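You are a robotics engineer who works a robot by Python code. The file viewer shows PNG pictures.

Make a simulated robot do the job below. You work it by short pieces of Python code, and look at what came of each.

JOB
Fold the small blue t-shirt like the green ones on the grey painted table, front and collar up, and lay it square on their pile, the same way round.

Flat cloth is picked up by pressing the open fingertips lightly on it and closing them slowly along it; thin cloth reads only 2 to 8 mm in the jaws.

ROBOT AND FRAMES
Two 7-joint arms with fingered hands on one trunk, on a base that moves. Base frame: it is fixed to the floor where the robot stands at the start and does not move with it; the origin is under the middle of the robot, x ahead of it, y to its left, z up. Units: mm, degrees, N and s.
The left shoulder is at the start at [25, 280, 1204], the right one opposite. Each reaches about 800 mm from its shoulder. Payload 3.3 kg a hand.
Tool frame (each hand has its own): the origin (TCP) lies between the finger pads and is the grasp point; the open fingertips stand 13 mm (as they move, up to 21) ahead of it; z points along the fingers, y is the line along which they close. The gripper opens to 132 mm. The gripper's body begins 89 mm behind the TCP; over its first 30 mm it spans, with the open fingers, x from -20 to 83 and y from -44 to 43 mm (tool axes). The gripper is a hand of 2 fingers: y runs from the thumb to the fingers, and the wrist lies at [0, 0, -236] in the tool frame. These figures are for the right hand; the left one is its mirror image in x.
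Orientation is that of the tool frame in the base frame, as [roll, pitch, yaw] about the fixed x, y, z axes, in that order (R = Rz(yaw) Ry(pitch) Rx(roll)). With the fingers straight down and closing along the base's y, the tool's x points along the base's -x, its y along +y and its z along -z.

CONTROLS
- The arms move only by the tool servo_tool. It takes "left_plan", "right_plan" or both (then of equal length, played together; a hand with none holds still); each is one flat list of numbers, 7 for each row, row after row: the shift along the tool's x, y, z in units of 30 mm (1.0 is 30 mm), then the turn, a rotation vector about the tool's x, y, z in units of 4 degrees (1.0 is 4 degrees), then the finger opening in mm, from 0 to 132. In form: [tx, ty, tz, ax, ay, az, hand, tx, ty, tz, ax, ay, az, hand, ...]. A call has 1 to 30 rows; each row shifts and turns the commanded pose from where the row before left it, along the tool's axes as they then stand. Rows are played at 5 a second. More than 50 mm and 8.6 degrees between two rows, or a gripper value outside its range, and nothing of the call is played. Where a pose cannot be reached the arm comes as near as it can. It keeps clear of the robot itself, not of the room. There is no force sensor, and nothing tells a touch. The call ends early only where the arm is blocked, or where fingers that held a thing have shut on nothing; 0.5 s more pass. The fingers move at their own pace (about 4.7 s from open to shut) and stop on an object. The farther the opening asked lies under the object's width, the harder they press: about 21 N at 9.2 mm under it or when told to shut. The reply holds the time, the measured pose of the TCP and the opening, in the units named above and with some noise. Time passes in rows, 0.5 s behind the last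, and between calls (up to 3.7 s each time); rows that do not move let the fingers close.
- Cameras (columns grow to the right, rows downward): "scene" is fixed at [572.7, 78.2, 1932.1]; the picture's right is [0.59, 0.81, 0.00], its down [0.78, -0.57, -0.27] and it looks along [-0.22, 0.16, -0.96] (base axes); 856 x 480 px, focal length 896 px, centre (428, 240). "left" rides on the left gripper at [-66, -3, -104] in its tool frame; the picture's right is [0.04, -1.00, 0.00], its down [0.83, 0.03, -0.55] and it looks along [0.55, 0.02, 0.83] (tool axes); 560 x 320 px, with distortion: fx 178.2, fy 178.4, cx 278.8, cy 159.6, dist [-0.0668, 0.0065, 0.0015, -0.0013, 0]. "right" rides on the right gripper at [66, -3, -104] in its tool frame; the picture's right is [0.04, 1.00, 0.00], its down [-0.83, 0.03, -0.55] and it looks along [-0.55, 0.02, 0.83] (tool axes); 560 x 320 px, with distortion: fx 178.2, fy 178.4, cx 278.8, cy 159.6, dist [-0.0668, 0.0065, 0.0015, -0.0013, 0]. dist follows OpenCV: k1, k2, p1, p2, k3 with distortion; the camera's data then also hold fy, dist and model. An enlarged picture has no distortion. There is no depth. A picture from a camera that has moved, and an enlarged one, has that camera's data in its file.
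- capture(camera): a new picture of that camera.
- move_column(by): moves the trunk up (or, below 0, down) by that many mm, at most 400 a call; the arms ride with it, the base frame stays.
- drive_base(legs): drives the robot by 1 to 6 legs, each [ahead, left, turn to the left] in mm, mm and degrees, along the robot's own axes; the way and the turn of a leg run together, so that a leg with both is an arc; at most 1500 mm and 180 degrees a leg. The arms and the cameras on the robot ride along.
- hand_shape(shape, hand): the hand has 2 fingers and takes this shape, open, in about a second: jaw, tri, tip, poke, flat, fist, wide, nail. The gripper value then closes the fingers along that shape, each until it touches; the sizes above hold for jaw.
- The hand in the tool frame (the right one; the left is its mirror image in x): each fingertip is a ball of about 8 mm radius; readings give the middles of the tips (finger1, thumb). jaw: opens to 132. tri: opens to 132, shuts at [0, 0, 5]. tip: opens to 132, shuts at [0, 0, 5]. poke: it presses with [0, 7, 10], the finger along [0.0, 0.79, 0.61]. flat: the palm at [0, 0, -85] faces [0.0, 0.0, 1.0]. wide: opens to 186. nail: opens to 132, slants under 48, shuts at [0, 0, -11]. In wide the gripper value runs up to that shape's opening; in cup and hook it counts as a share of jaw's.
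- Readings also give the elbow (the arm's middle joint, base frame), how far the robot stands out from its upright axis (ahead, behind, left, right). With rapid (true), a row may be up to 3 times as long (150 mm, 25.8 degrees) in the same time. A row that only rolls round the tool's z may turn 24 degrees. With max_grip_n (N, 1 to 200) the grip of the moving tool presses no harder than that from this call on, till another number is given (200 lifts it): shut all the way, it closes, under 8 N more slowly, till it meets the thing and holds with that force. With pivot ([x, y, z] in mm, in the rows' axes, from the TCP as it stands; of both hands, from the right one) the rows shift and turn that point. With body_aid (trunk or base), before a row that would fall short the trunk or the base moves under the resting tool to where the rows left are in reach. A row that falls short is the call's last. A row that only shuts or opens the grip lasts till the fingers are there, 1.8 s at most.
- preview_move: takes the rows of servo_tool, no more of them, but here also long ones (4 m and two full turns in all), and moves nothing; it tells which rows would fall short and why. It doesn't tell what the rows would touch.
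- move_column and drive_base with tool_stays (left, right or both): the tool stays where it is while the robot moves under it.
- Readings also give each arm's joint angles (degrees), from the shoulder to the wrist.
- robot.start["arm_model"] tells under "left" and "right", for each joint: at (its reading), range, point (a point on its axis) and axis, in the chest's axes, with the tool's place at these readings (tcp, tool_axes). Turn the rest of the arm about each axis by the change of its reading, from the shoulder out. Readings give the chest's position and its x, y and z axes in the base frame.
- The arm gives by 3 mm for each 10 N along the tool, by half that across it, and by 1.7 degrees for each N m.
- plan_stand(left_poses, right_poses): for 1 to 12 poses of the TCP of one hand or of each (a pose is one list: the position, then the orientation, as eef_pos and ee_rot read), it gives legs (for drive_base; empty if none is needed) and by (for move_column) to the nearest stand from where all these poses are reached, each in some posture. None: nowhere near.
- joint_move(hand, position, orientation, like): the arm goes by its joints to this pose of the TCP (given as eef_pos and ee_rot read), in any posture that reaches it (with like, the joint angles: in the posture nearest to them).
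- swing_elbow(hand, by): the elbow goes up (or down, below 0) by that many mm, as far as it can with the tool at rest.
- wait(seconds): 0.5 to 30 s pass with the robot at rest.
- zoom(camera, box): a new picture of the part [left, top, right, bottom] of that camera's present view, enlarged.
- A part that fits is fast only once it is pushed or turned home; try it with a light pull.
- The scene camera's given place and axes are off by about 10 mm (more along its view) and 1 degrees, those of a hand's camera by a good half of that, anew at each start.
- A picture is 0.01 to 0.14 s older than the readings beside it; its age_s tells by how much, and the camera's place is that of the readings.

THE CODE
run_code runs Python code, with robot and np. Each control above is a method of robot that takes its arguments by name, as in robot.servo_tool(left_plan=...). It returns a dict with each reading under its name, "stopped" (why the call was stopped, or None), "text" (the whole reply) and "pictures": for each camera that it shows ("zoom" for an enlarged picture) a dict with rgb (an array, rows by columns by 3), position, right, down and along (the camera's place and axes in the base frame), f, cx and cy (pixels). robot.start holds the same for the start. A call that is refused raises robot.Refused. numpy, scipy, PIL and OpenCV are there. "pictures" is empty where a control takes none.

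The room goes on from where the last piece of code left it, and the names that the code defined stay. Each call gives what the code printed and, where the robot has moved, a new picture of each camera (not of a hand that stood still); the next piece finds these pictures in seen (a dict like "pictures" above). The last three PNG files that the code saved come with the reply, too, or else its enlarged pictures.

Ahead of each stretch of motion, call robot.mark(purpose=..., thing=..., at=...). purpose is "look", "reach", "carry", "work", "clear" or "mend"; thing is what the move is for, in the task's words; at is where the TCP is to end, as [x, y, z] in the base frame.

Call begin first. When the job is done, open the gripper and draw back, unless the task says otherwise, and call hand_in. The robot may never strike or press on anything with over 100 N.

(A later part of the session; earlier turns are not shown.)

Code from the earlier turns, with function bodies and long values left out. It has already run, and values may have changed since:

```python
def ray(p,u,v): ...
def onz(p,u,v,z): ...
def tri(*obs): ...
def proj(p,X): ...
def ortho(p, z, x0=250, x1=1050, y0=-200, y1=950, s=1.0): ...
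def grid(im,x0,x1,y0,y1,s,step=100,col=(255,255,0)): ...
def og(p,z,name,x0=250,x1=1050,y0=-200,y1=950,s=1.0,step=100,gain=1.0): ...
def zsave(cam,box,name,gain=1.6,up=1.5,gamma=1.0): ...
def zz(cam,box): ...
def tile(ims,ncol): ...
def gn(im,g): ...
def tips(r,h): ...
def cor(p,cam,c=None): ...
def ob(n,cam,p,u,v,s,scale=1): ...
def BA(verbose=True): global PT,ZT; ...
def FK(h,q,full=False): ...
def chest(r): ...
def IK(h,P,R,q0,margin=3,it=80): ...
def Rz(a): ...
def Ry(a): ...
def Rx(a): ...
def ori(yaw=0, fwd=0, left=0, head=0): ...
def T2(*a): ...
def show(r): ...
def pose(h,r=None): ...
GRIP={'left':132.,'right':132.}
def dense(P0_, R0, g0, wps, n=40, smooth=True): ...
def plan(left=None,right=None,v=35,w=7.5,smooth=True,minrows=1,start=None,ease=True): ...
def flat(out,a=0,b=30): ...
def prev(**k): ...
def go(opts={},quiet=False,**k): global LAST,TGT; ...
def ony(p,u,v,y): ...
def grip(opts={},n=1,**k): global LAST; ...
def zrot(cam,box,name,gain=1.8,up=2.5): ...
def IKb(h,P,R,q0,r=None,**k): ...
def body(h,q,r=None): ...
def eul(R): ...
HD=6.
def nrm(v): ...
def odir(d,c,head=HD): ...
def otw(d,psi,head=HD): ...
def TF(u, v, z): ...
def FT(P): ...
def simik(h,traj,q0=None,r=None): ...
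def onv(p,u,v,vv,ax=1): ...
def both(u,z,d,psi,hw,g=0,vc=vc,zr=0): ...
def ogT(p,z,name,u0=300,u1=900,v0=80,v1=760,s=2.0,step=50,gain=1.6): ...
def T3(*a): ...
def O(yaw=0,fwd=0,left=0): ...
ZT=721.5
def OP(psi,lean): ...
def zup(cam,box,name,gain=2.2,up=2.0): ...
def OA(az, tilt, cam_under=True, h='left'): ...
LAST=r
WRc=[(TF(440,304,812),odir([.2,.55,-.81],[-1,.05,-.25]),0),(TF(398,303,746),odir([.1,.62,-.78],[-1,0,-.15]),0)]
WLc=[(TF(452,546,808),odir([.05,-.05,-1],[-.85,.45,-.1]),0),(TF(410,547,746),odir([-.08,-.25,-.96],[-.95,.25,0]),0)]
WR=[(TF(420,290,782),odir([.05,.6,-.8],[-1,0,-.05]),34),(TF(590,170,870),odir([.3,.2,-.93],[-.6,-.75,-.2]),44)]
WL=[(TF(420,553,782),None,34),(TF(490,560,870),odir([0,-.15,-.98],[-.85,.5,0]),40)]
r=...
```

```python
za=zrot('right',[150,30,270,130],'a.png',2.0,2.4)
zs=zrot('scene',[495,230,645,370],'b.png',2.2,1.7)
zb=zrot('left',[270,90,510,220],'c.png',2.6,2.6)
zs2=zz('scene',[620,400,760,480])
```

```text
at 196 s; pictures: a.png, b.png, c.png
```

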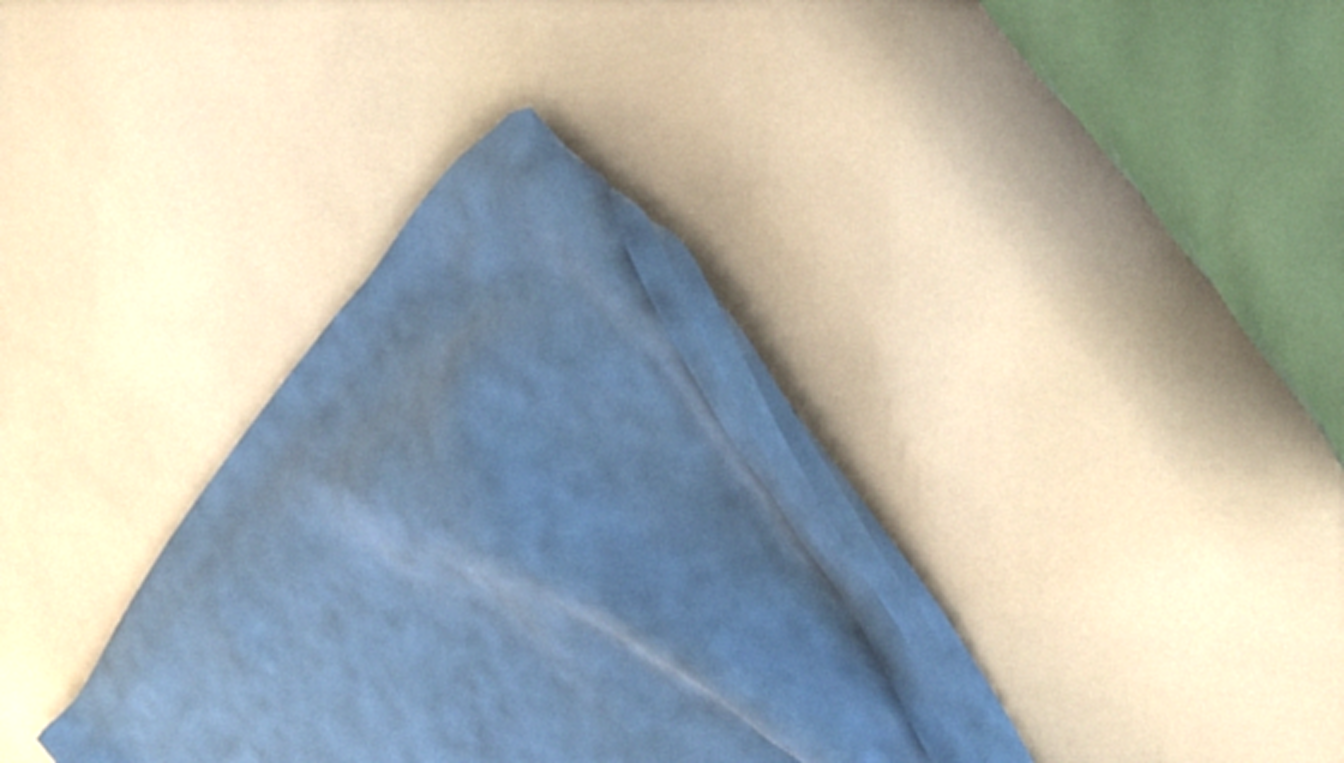

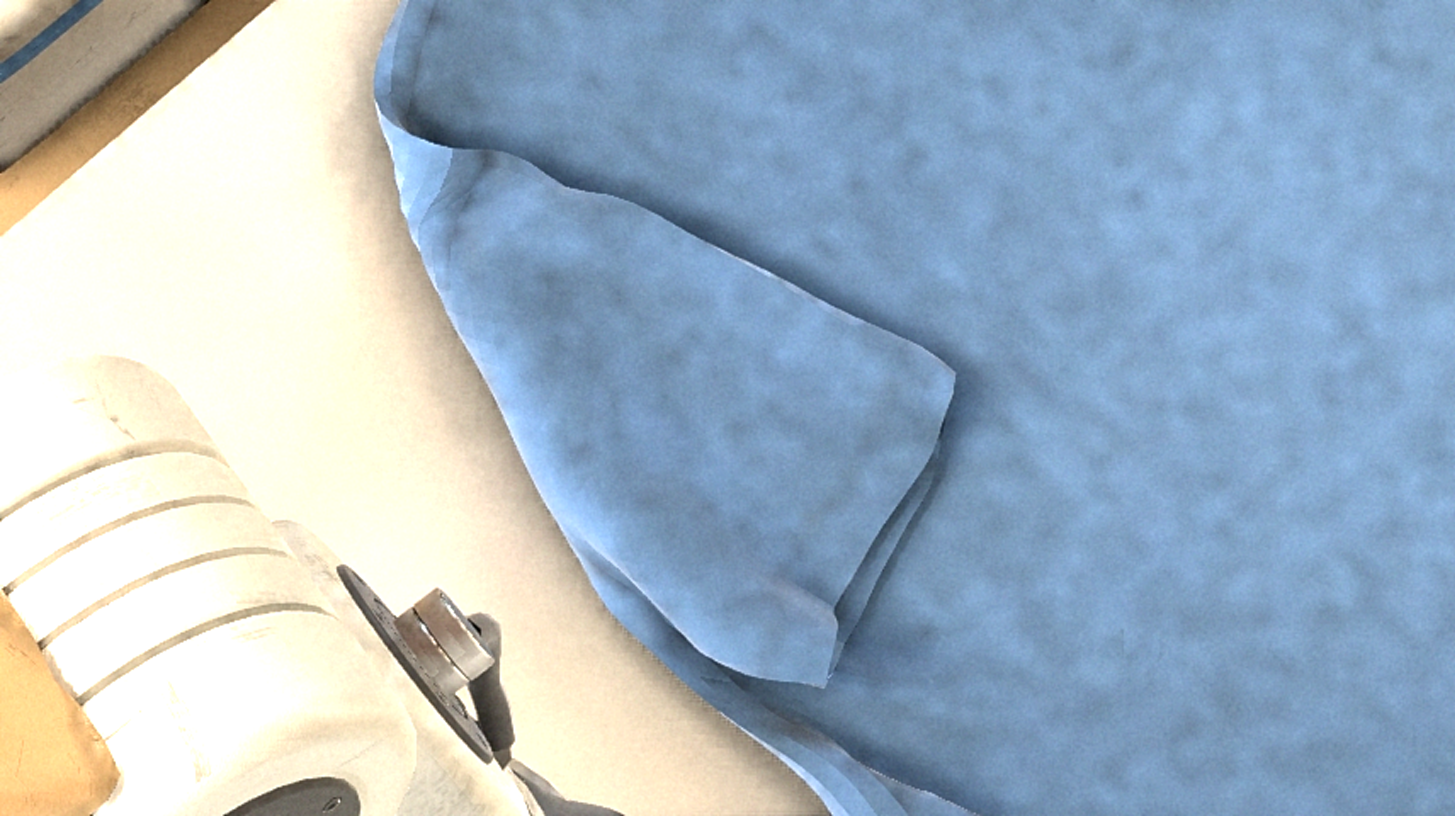

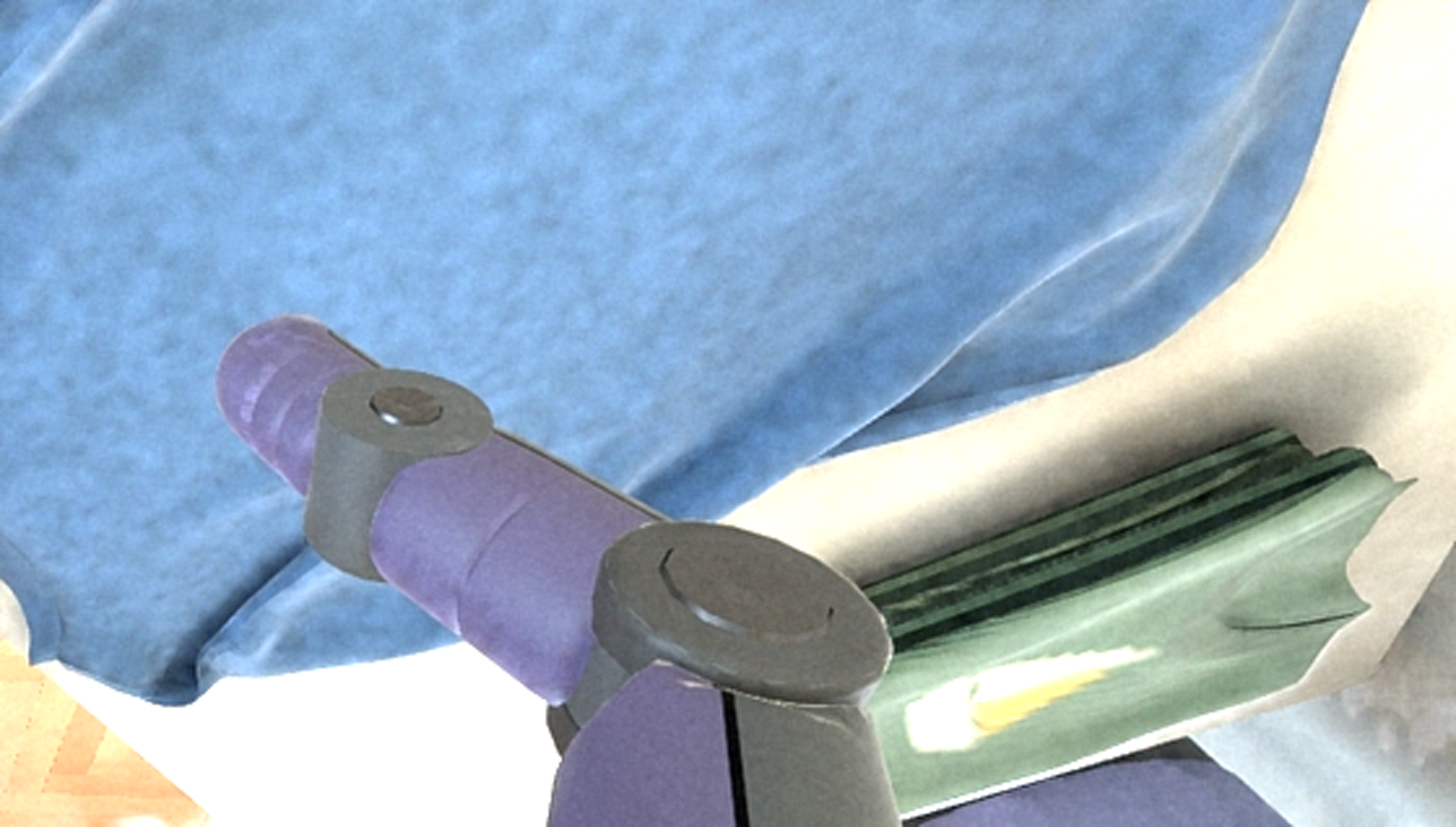

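```python
def OT(az,tilt,h,top=True,roll=0):
    return Rz(HD)@Rx(roll)@Rz(-HD)@OA(az,tilt,cam_under=not top,h=h)
GR=TF(768,276,ZT+11.5);RR=OT(0,42,'right')
GL=TF(514,347,ZT+19);RL=O(22)
print(FT(100*RL[:,1]),FT(100*RR[:,1]),FT(100*RR[:,0]))
WRa=[(TF(700,240,820),OT(10,35,'right'),30),(GR+[0,0,25],RR,28)]
WLa=[(TF(505,430,830),O(40),36),(GL+[0,0,25],RL,36)]
WRb=[(GR,RR,28),(TF(768,305,762),OT(5,44,'right'),0),(TF(768,357,745),OT(15,46,'right'),0)]
WLb=[(GL,RL,36),(TF(495,395,785),O(38),0),(TF(463,451,750),O(58),0)]
out,traj=plan(left=WLa+WLb,right=WRa+WRb,v=30,w=8)
for h in traj: print(simik(h,traj[h])[::3].round())
r=prev(right=WRa+WRb,left=WLa+WLb,v=30,w=8)
```

```text
[-37.5  92.7   0. ] [   0. -100.    0.] [74.3  0.  66.9]
[[ 125.   34. -115.  126.  -61.   18.  -29.    1.]
 [ 122.   21. -114.  119.  -60.   17.  -29.    0.]
 [ 120.    6. -114.  109.  -60.   18.  -33.    0.]
 [ 115.   -9. -116.   94.  -59.   20.  -43.    0.]
 [ 105.  -20. -122.   77.  -56.   18.  -58.    0.]
 [ 110.   -7. -114.   98.  -63.   13.  -36.    0.]
 [ 104.    2. -115.  111.  -63.    1.  -15.    0.]]
[[ 127.   34. -125.  119.  -49.    2.  -58.    0.]
 [ 123.   22. -127.  111.  -48.   -4.  -73.    0.]
 [ 119.   12. -131.  102.  -44.  -12.  -92.    0.]
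 [ 111.    2. -135.   86.  -40.  -17. -101.    0.]
 [  96.   -8. -138.   64.  -39.  -20. -100.    0.]
 [ 100.  -10. -138.   67.  -36.  -21. -102.    1.]
 [  96.  -14. -141.   61.  -28.  -19. -110.    2.]]
18 rows: every row is in reach
left fingertips at the last pose, as now bent (base frame): [[389.0, 509.0, 745.0], [439.0, 485.0, 745.0]]
right fingertips at the last pose, as now bent (base frame): [[740.0, 410.0, 741.0], [718.0, 465.0, 742.0]]
at 196 s; pictures: scene
```

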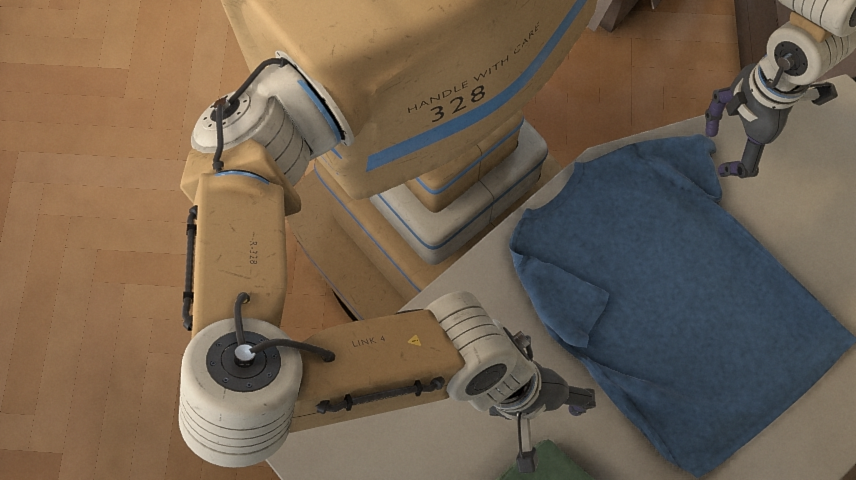

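```python
zs=zz('scene',[450,90,856,480]);ogT(cor(zs,'scene'),ZT+5,'a.png',u0=320,u1=860,v0=150,v1=720,s=2.2,gain=2)
print(pose('left'),pose('right'),GRIP)
print(WRa);print(WLa)
import inspect
```

```text
(array([429.1, 607.6, 869.7]), array([[-0.41281366, -0.91076126,  0.00994058],
       [-0.90166323,  0.40709788, -0.14585862],
       [ 0.1287956 , -0.06917548, -0.9892555 ]])) (array([569.7, 231.1, 869.7]), array([[ 0.82561556, -0.49350274,  0.27352147],
       [-0.55479063, -0.79834986,  0.23418977],
       [ 0.10279254, -0.34509787, -0.93292077]])) {'left': 40.0, 'right': 44.0}
[(array([671.07849557, 311.85517918, 820.        ]), array([[ 0.78741948,  0.27563736,  0.55135706],
       [ 0.2257889 , -0.9612617 ,  0.15809909],
       [ 0.57357644,  0.        , -0.81915204]]), 30), (array([734.94295978, 354.76590291, 758.        ]), array([[ 0.7390738 ,  0.10452846,  0.66546504],
       [ 0.07767979, -0.9945219 ,  0.06994319],
       [ 0.66913061,  0.        , -0.74314483]]), 28)]
[(array([457.28631796, 480.43128896, 830.        ]), array([[-0.69465837, -0.7193398 ,  0.        ],
       [-0.7193398 ,  0.69465837,  0.        ],
       [ 0.        ,  0.        , -1.        ]]), 36), (array([474.91287747, 398.82672781, 765.5       ]), array([[-0.88294759, -0.46947156,  0.        ],
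       [-0.46947156,  0.88294759,  0.        ],
       [ 0.        ,  0.        , -1.        ]]), 36)]
at 196 s; pictures: a.png
```

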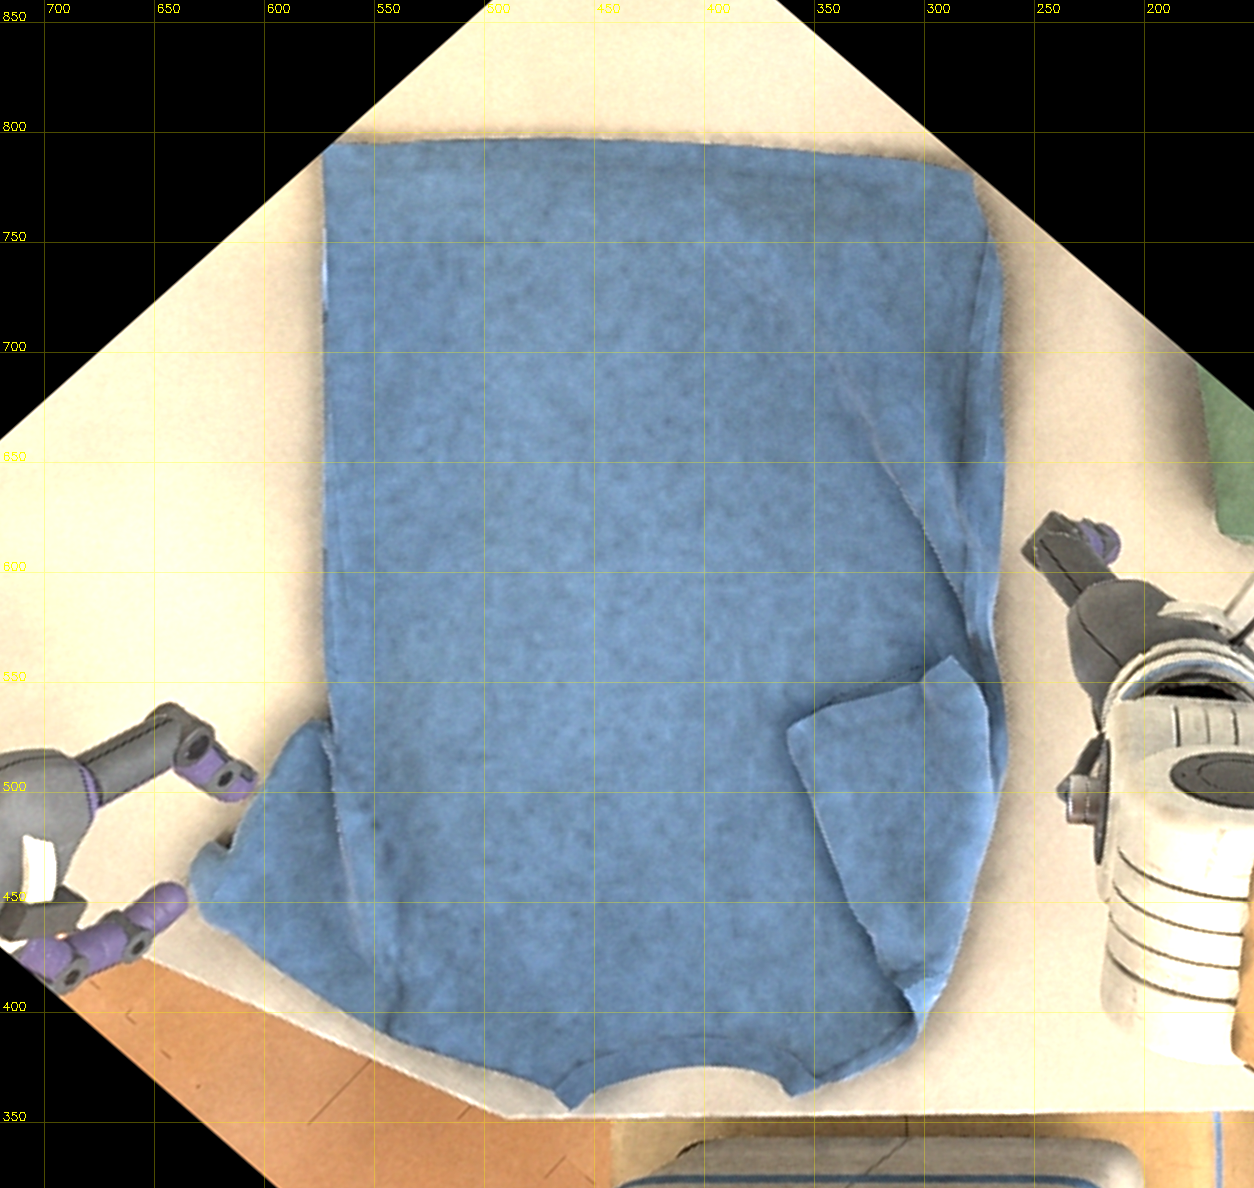

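```python
r=prev(left=WLa,right=WRa)
print(r['text'][:300])
robot.mark(purpose='reach',thing='right hem corner and right cuff of the blue t-shirt',at=[float(x) for x in GR])
r=go(left=WLa,right=WRa)
```

```text
12 rows: every row is in reach
left fingertips at the last pose, as now bent (base frame): [[463.0, 424.0, 761.0], [489.0, 374.0, 761.0]]
right fingertips at the last pose, as now bent (base frame): [[741.0, 327.0, 754.0], [734.0, 385.0, 755.0]]
every row is in reach
left fingertips at the last pose, as now bent (base frame): [[463.0, 424.0, 761.0], [489.0, 374.0, 761.0]]
right fingertips at the last pose, as now bent (base frame): [[741.0, 327.0, 754.0], [734.0, 385.0, 755.0]]
t 199.8 stopped None
left [475.7, 398.9, 766.5] [-179.9, 0.1, -152.1] w 35.4 q [101.7, -16.7, -109.8, 76.9, -70.0, 12.3, -63.6] el [407.0, 584.0, 1134.0]
right [734.4, 355.0, 758.1] [-179.9, -42.2, 6.0] w 27.3 q [95.1, -1.7, -123.8, 68.6, -46.1, -27.3, -108.1] el [472.0, 169.0, 1097.0]
base [126.1, 384.0, 5.9] chest [142.4, 383.3, 1104.3]
left err [0.8 0.1 1. ] 0.2
right err [-0.5  0.2  0.1] 0.2
at 200 s; pictures: scene, right, left
```

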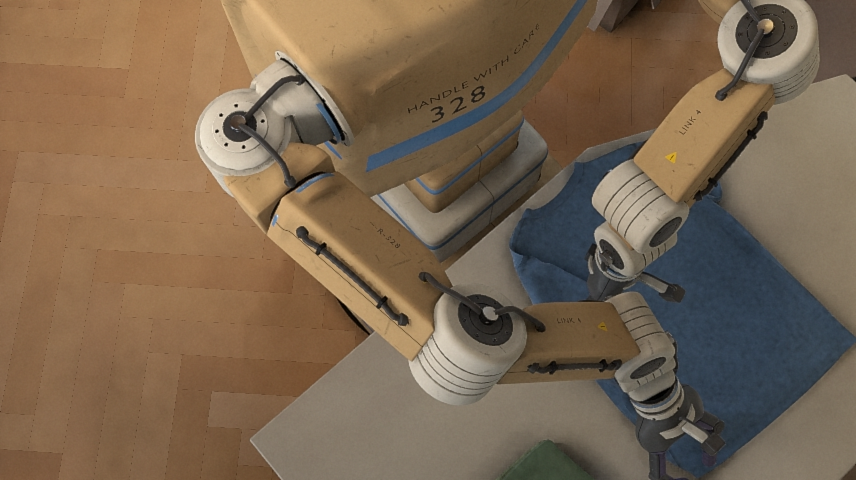

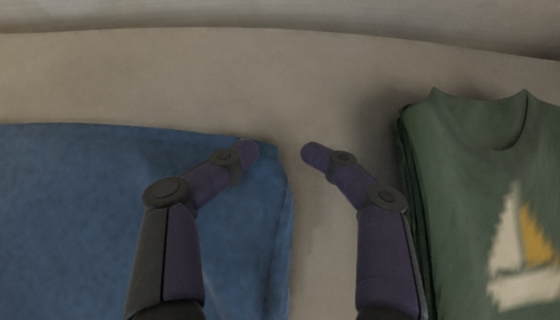

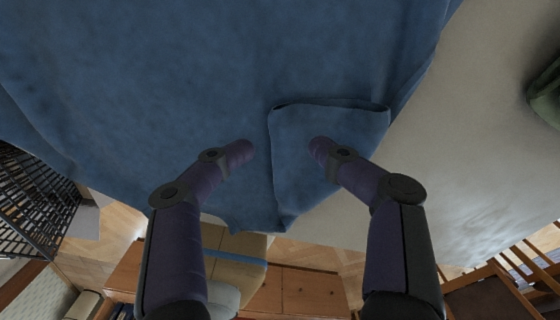

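```python
zl=zz('left',[190,60,430,240]);zr=zz('right',[170,80,390,260])
ogT(cor(zl,'left'),ZT+10,'a.png',u0=440,u1=590,v0=260,v1=420,s=5,step=20,gain=2.2)
ogT(cor(zr,'right'),ZT+5,'b.png',u0=680,u1=830,v0=210,v1=360,s=5,step=20,gain=2.2)
zsave(zl,'c.png') if 0 else None
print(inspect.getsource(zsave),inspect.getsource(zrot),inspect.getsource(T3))
for h in('left','right'): print([FT(t).round(1) for t in tips(LAST,h)])
```

```text
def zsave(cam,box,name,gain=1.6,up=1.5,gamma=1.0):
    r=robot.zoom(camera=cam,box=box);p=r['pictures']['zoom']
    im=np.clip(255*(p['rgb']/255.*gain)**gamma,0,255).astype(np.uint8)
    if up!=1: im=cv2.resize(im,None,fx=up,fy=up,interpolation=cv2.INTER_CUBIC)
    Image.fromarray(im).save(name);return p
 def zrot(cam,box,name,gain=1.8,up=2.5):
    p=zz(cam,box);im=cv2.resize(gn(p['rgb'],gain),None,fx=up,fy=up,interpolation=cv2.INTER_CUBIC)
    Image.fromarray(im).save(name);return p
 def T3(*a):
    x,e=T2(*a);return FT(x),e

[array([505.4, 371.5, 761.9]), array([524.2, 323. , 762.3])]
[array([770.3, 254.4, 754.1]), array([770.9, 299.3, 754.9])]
at 200 s; pictures: a.png, b.png
```

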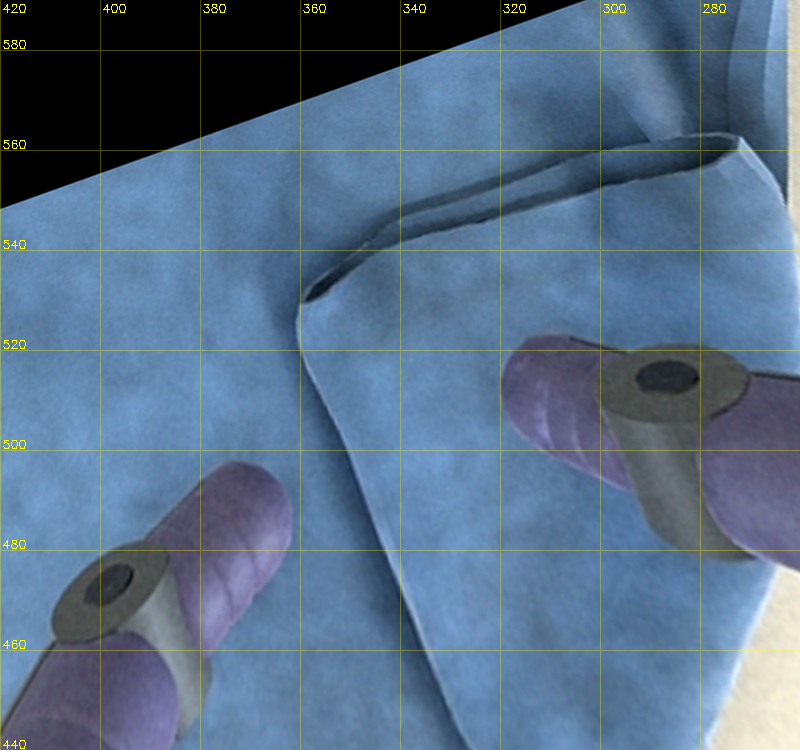

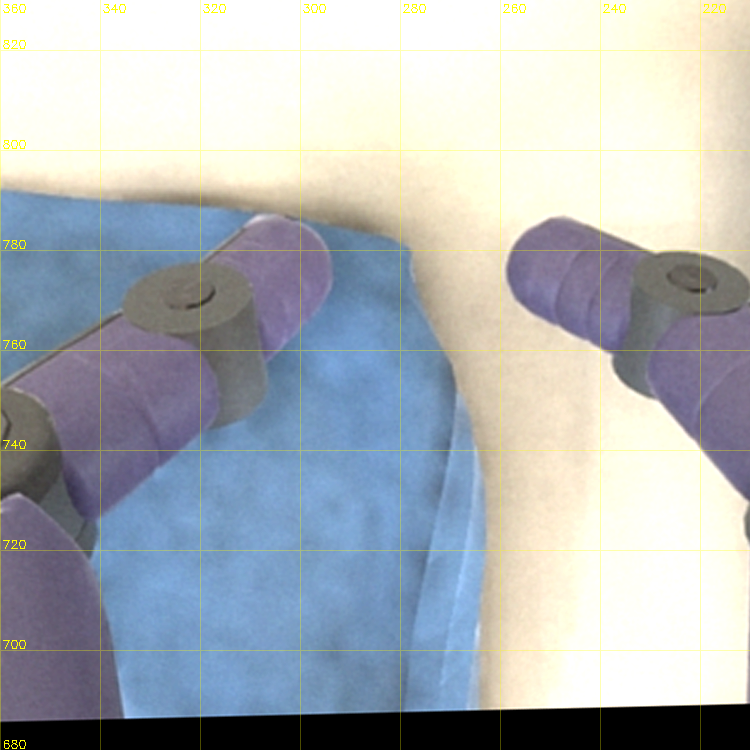

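```python
robot.mark(purpose='reach',thing='right hem corner and right cuff of the blue t-shirt',at=[float(x) for x in GR])
GR=TF(765,275,ZT+11.3)
r=go(left=[(GL,RL,36)],right=[(GR,RR,28)],v=14,quiet=True)
dR=RR.T@(TF(765,277.6,0)-TF(765,275,0))/30
rowsR=[];rowsL=[]
for k in range(8):
    rowsR+=list(dR*(1 if k<5 else 0))+[0,0,0,0.0]
    rowsL+=[0,0,0,0,0,0,0.0]
LAST=robot.servo_tool(left_plan=rowsL,right_plan=[float(x) for x in rowsR]);GRIP['left']=0;GRIP['right']=0
show(LAST)
for h in('left','right'): print([FT(t).round(1) for t in tips(LAST,h)])
zl=zsave('left',[210,90,370,210],'a.png',gain=2,up=1.3);zr=zsave('right',[200,90,360,210],'b.png',gain=2,up=1.3)
```

```text
t 202.6 stopped None
left [475.0, 399.3, 740.3] [-179.9, 0.1, -152.1] w 0.0 q [97.5, -17.1, -110.8, 74.5, -69.7, 9.1, -65.5] el [409.0, 582.0, 1112.0]
right [730.7, 366.1, 734.0] [179.7, -42.0, 6.2] w 0.0 q [91.5, -4.9, -124.8, 63.3, -44.7, -27.3, -109.2] el [468.0, 184.0, 1077.0]
base [126.1, 384.0, 5.9] chest [141.8, 383.2, 1102.7]
[array([509.9, 357.6, 734.1]), array([516.2, 343.2, 733.8])]
[array([769.6, 278.4, 728.6]), array([769.1, 293.8, 730.1])]
at 203 s; pictures: scene, right, left, a.png, b.png
```

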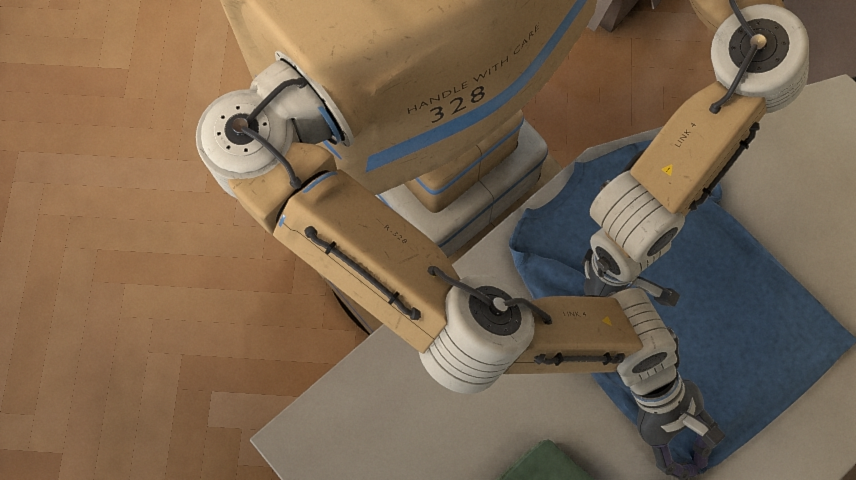

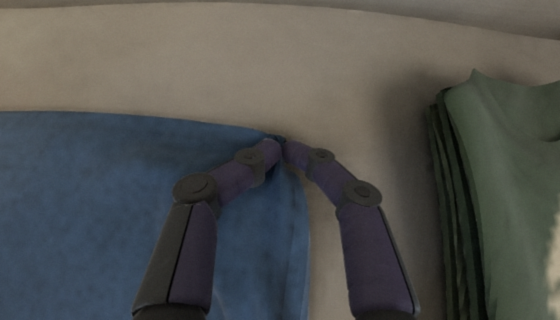

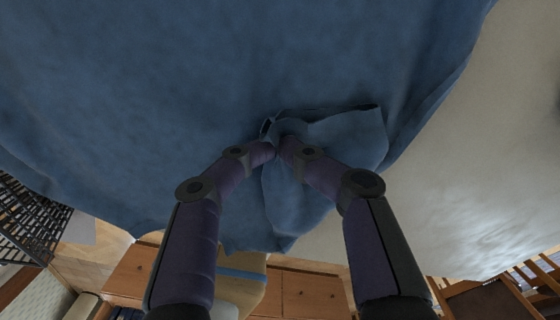

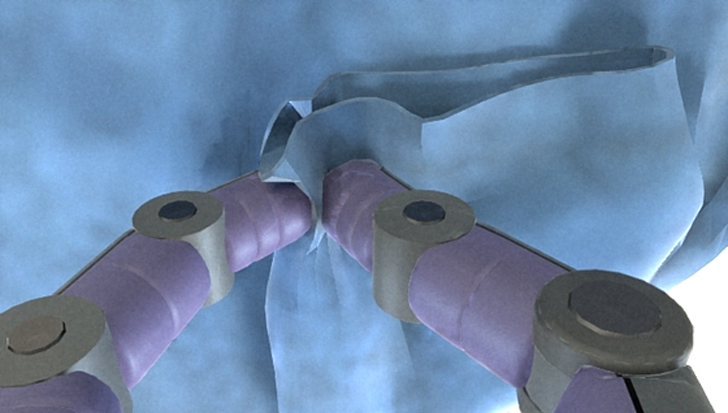

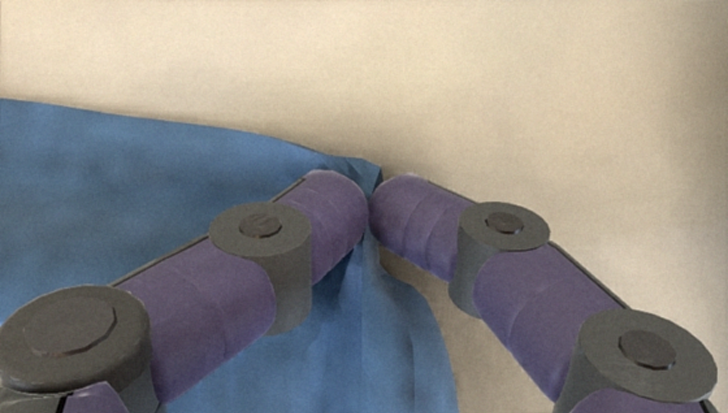

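```python
WRb=[(TF(766,312,764),OT(5,44,'right'),0)]
WLb=[(TF(500,385,780),O(34),0)]
r=prev(left=WLb,right=WRb)
robot.mark(purpose='work',thing='fold the right side of the blue t-shirt onto its back',at=[float(x) for x in TF(768,360,745)])
r=go(left=WLb,right=WRb,v=14)
zl=zsave('left',[140,40,440,280],'a.png',gain=2,up=1.3);zr=zsave('right',[180,90,380,300],'b.png',gain=2,up=1.3)
```

```text
2 rows: every row is in reach
left fingertips at the last pose, as now bent (base frame): [[450.0, 443.0, 774.0], [460.0, 431.0, 774.0]]
right fingertips at the last pose, as now bent (base frame): [[736.0, 383.0, 758.0], [732.0, 398.0, 759.0]]
t 204.5 stopped None
left [457.3, 434.7, 779.6] [-180.0, 0.0, -140.0] w 0.0 q [103.7, -8.5, -107.6, 91.3, -70.7, 9.6, -46.2] el [414.0, 624.0, 1148.0]
right [729.3, 390.0, 762.9] [-179.5, -43.9, 10.5] w 0.0 q [94.9, -4.6, -124.4, 67.5, -42.9, -27.6, -111.0] el [469.0, 183.0, 1097.0]
base [126.1, 384.0, 5.9] chest [142.2, 383.6, 1105.3]
left err [ 0.3 -0.5 -0.4] 0.0
right err [ 0.1 -0.4 -1.1] 0.4
at 205 s; pictures: scene, right, left, a.png, b.png
```

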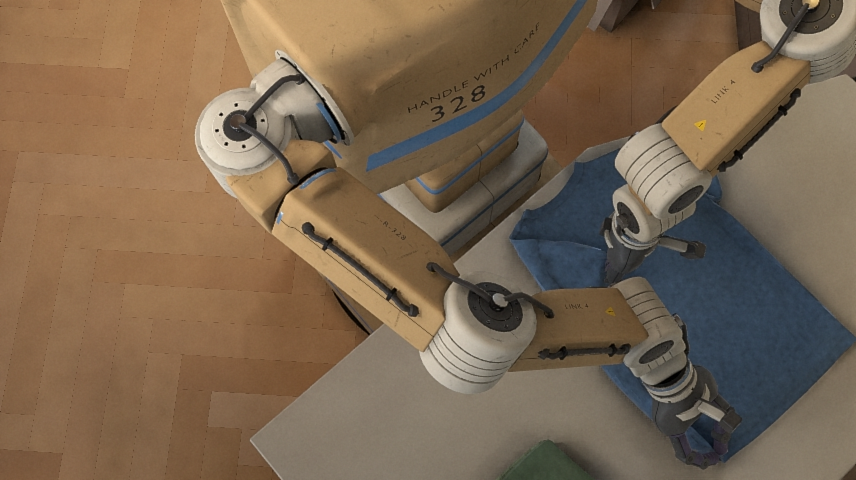

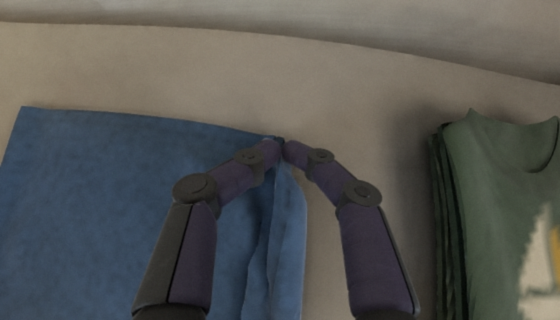

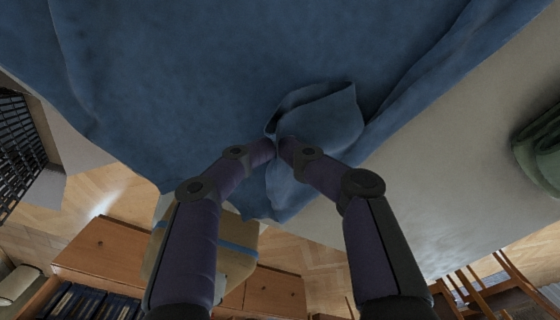

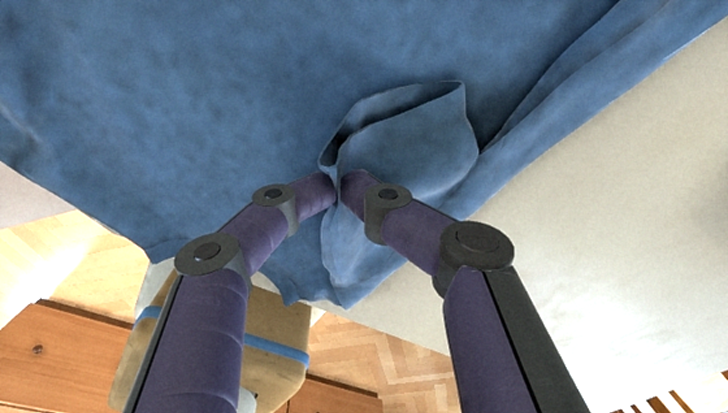

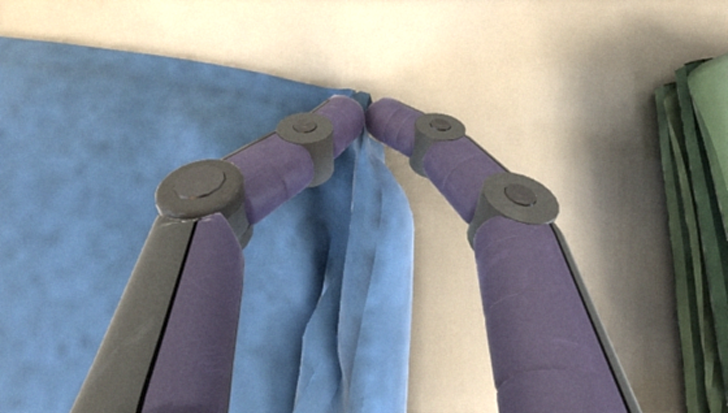

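```python
WRb=[(TF(767,334,763),OT(9,45,'right'),0),(TF(768,354,750),OT(14,46,'right'),0)]
WLb=[(TF(482,415,780),O(45),0),(TF(466,443,760),O(56),0)]
r=prev(left=WLb,right=WRb)
r=go(left=WLb,right=WRb,v=16)
zs=zz('scene',[450,90,856,480]);ogT(cor(zs,'scene'),ZT+8,'a.png',u0=320,u1=860,v0=150,v1=720,s=2.2,gain=2)
zl=zsave('left',[100,0,480,300],'b.png',gain=2,up=1.5);zr=zsave('right',[140,60,420,320],'c.png',gain=2,up=1.5)
```

```text
4 rows: every row is in reach
left fingertips at the last pose, as now bent (base frame): [[407.0, 494.0, 754.0], [421.0, 487.0, 754.0]]
right fingertips at the last pose, as now bent (base frame): [[734.0, 427.0, 746.0], [728.0, 442.0, 746.0]]
t 207.1 stopped None
left [416.9, 489.1, 760.0] [179.7, -0.1, -117.9] w 0.0 q [102.2, 1.6, -109.2, 110.2, -69.4, 1.9, -16.5] el [418.0, 676.0, 1139.0]
right [726.7, 432.4, 750.0] [179.6, -46.0, 20.3] w 0.0 q [91.6, -6.6, -125.0, 63.6, -34.0, -27.3, -122.7] el [465.0, 193.0, 1078.0]
base [126.1, 384.0, 5.9] chest [142.3, 384.1, 1103.2]
left err [-0.2 -0.2  0. ] 0.3
right err [-0.1  0.1  0. ] 0.3
at 207 s; pictures: scene, right, left, a.png, b.png, c.png
```

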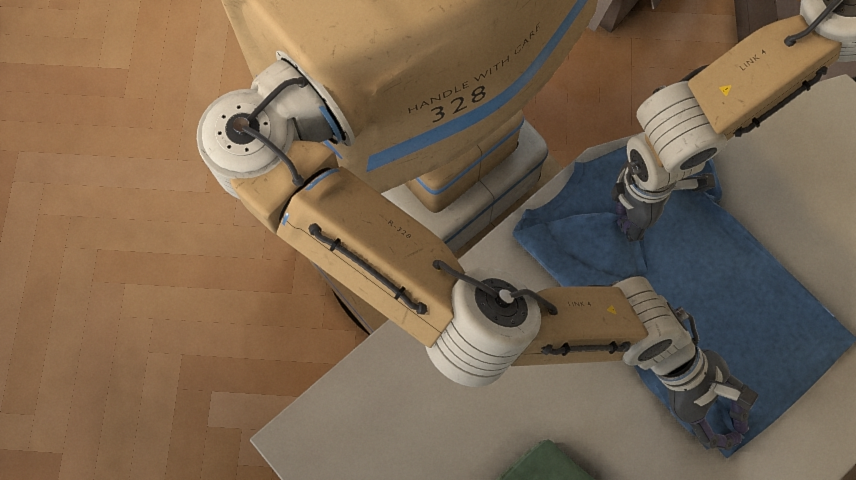

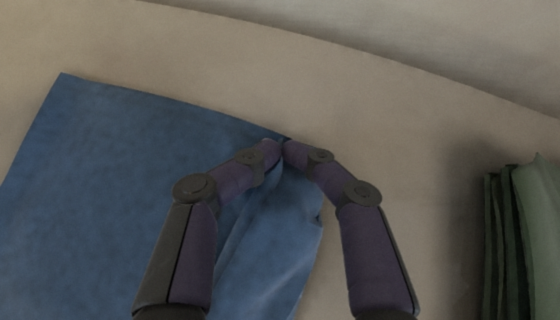

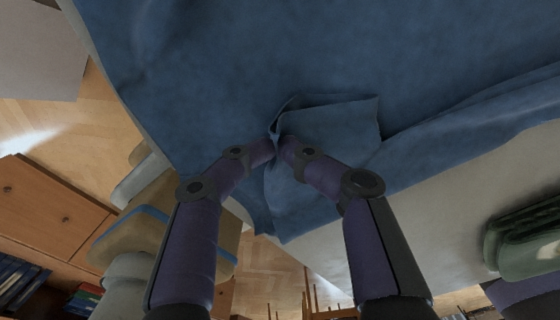

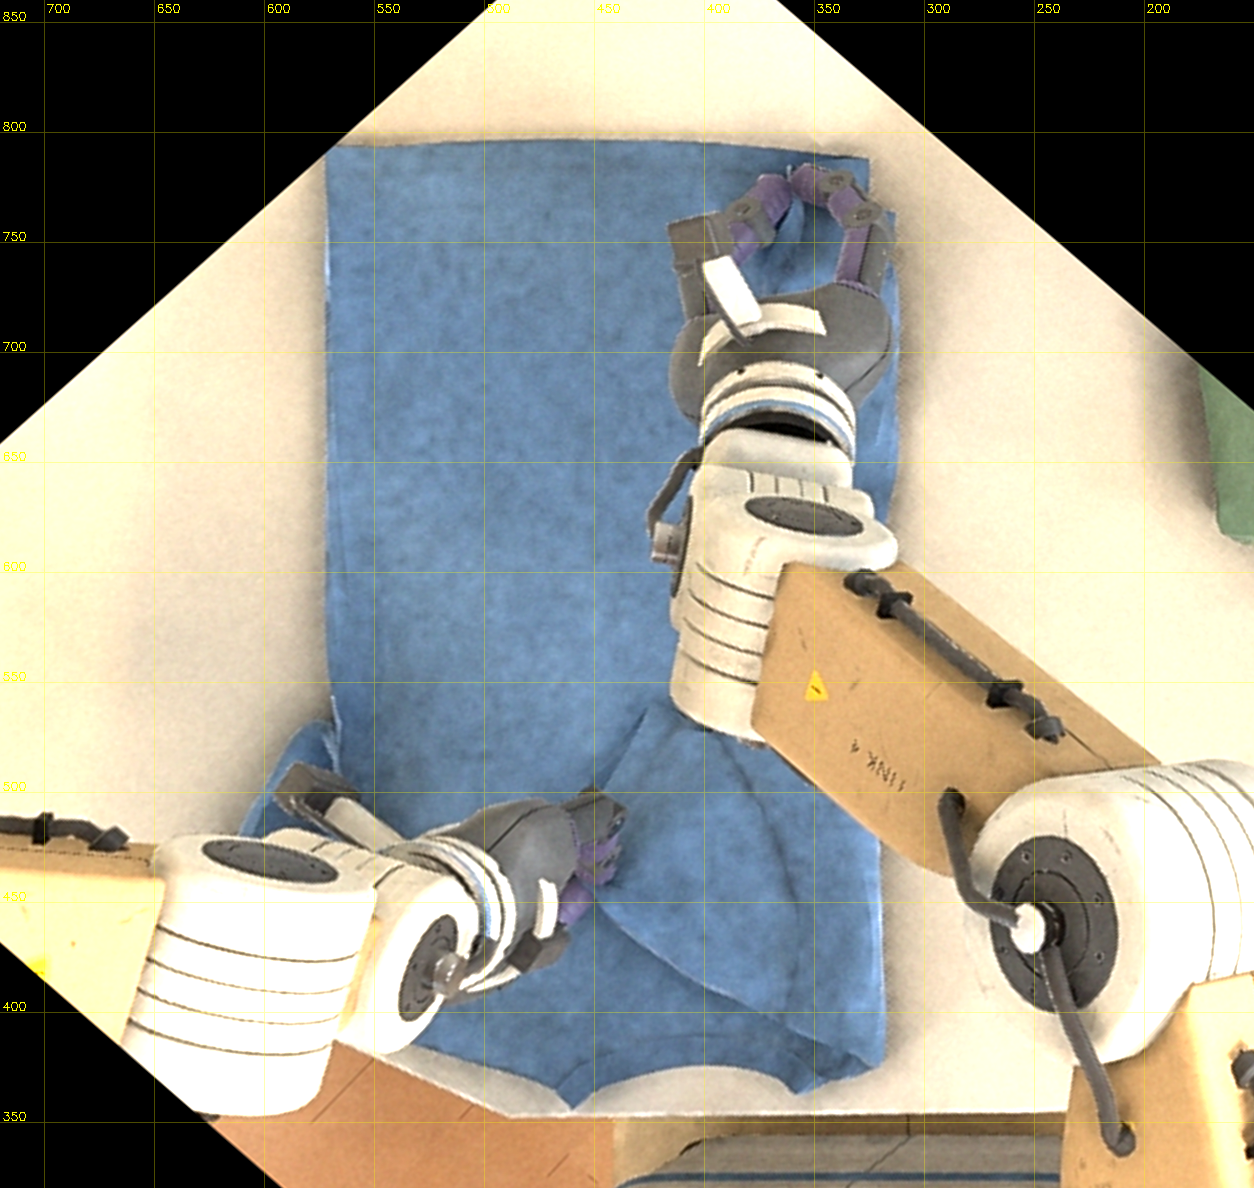

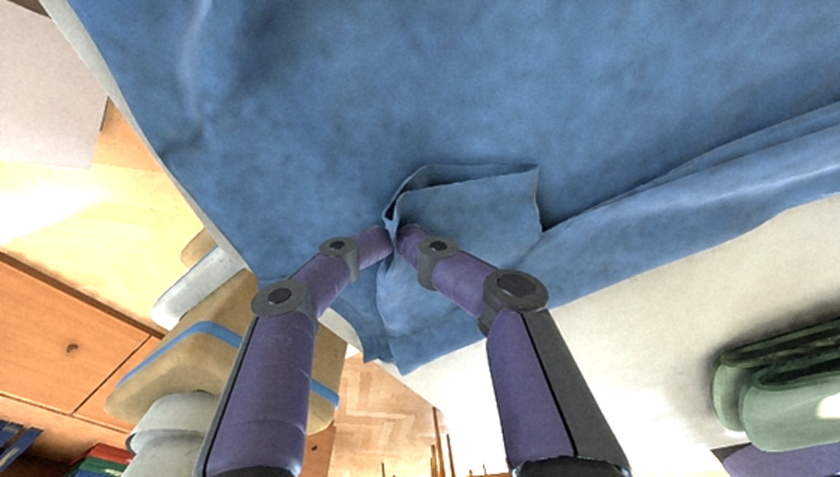

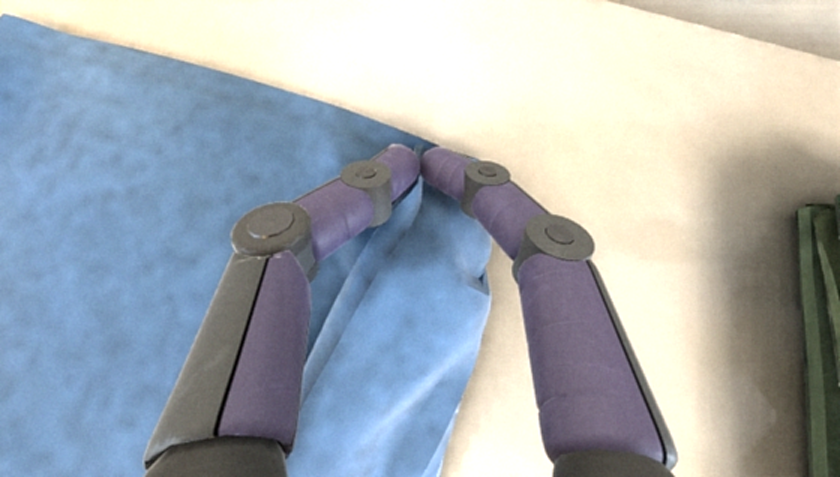

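```python
zs=zsave('scene',[640,370,790,470],'a.png',gain=2.2,up=1.5)
zr=zsave('right',[220,120,360,260],'b.png',gain=2,up=2.2)
zr2=zz('right',[140,60,420,320])
ogT(cor(zr2,'right'),ZT+10,'c.png',u0=660,u1=830,v0=270,v1=440,s=5,step=20,gain=2.2)
```

```text
at 207 s; pictures: a.png, b.png, c.png
```

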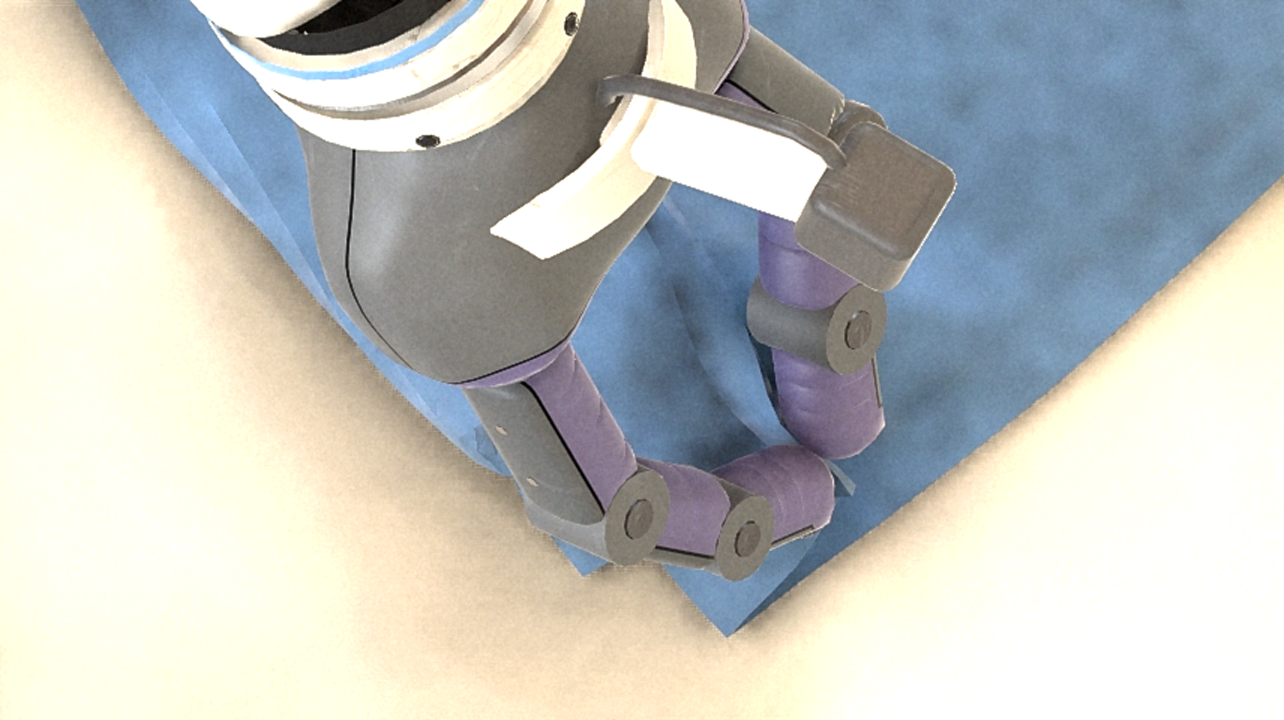

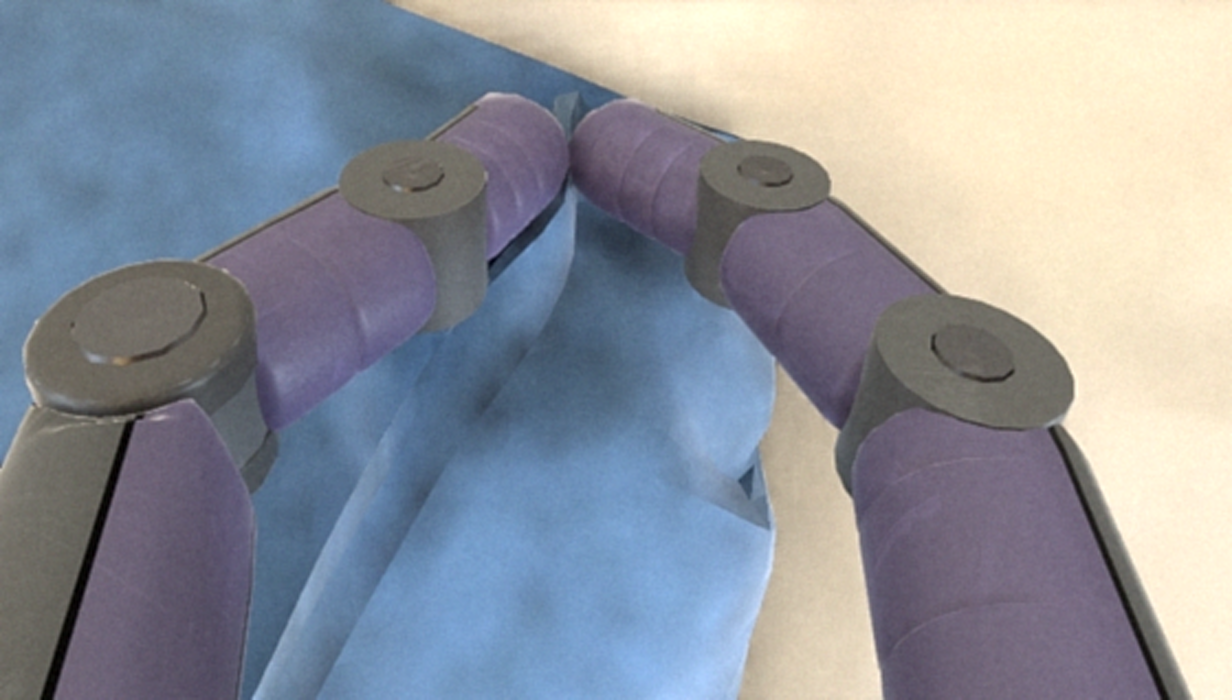

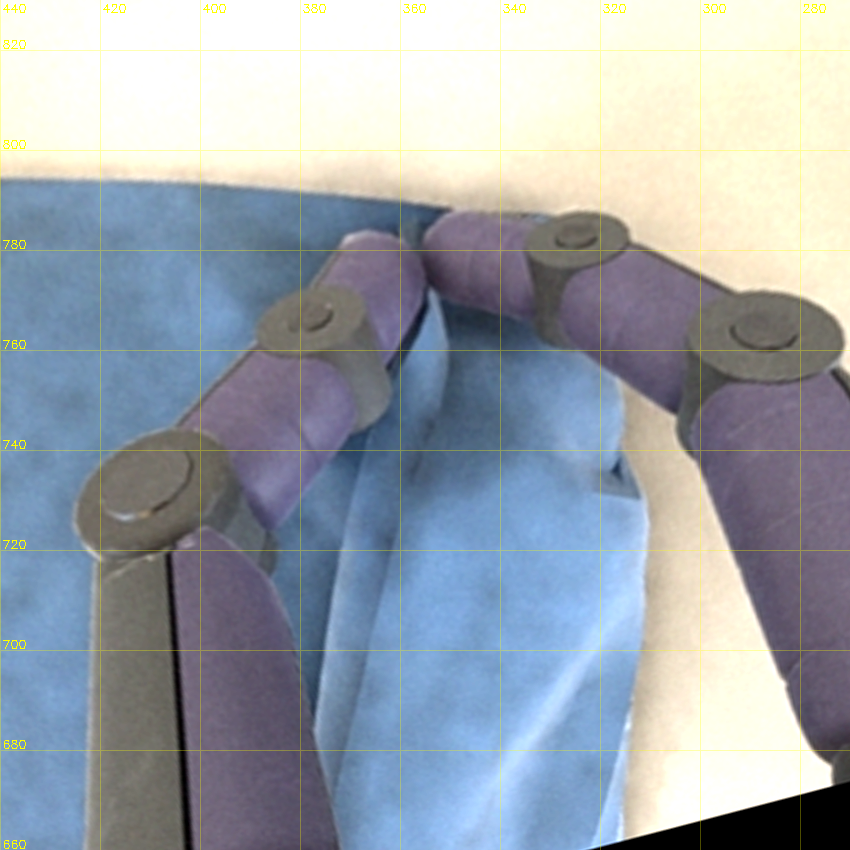

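```python
WRb=[(TF(772,372,748),OT(16,46,'right'),0)]
WLb=[(TF(463,454,751),O(58),0)]
r=prev(left=WLb,right=WRb)
r=go(left=WLb,right=WRb,v=10)
zs=zz('scene',[450,90,856,480]);ogT(cor(zs,'scene'),ZT+8,'a.png',u0=320,u1=860,v0=250,v1=720,s=2.0,gain=2)
zr2=zz('right',[140,60,420,320])
ogT(cor(zr2,'right'),ZT+10,'c.png',u0=660,u1=830,v0=270,v1=440,s=4,step=20,gain=2.2)
zl=zz('left',[200,0,560,260]);ogT(cor(zl,'left'),ZT+10,'b.png',u0=380,u1=800,v0=260,v1=480,s=2.5,step=20,gain=2.2)
```

```text
1 rows: every row is in reach
left fingertips at the last pose, as now bent (base frame): [[403.0, 505.0, 745.0], [417.0, 498.0, 745.0]]
right fingertips at the last pose, as now bent (base frame): [[736.0, 446.0, 743.0], [729.0, 460.0, 744.0]]
t 208.0 stopped None
left [413.0, 499.8, 751.5] [-179.8, 0.2, -116.0] w 0.0 q [101.1, 3.2, -110.2, 112.5, -69.1, -0.7, -14.2] el [418.0, 685.0, 1132.0]
right [728.9, 451.6, 748.0] [-180.0, -46.2, 22.3] w 0.0 q [89.0, -8.0, -122.0, 58.5, -32.7, -25.9, -129.0] el [461.0, 200.0, 1066.0]
base [126.1, 384.0, 5.9] chest [142.3, 384.3, 1102.8]
left err [-0.  -0.1  0.5] 0.3
right err [0.  0.9 0. ] 0.4
at 208 s; pictures: scene, right, left, a.png, c.png, b.png
```

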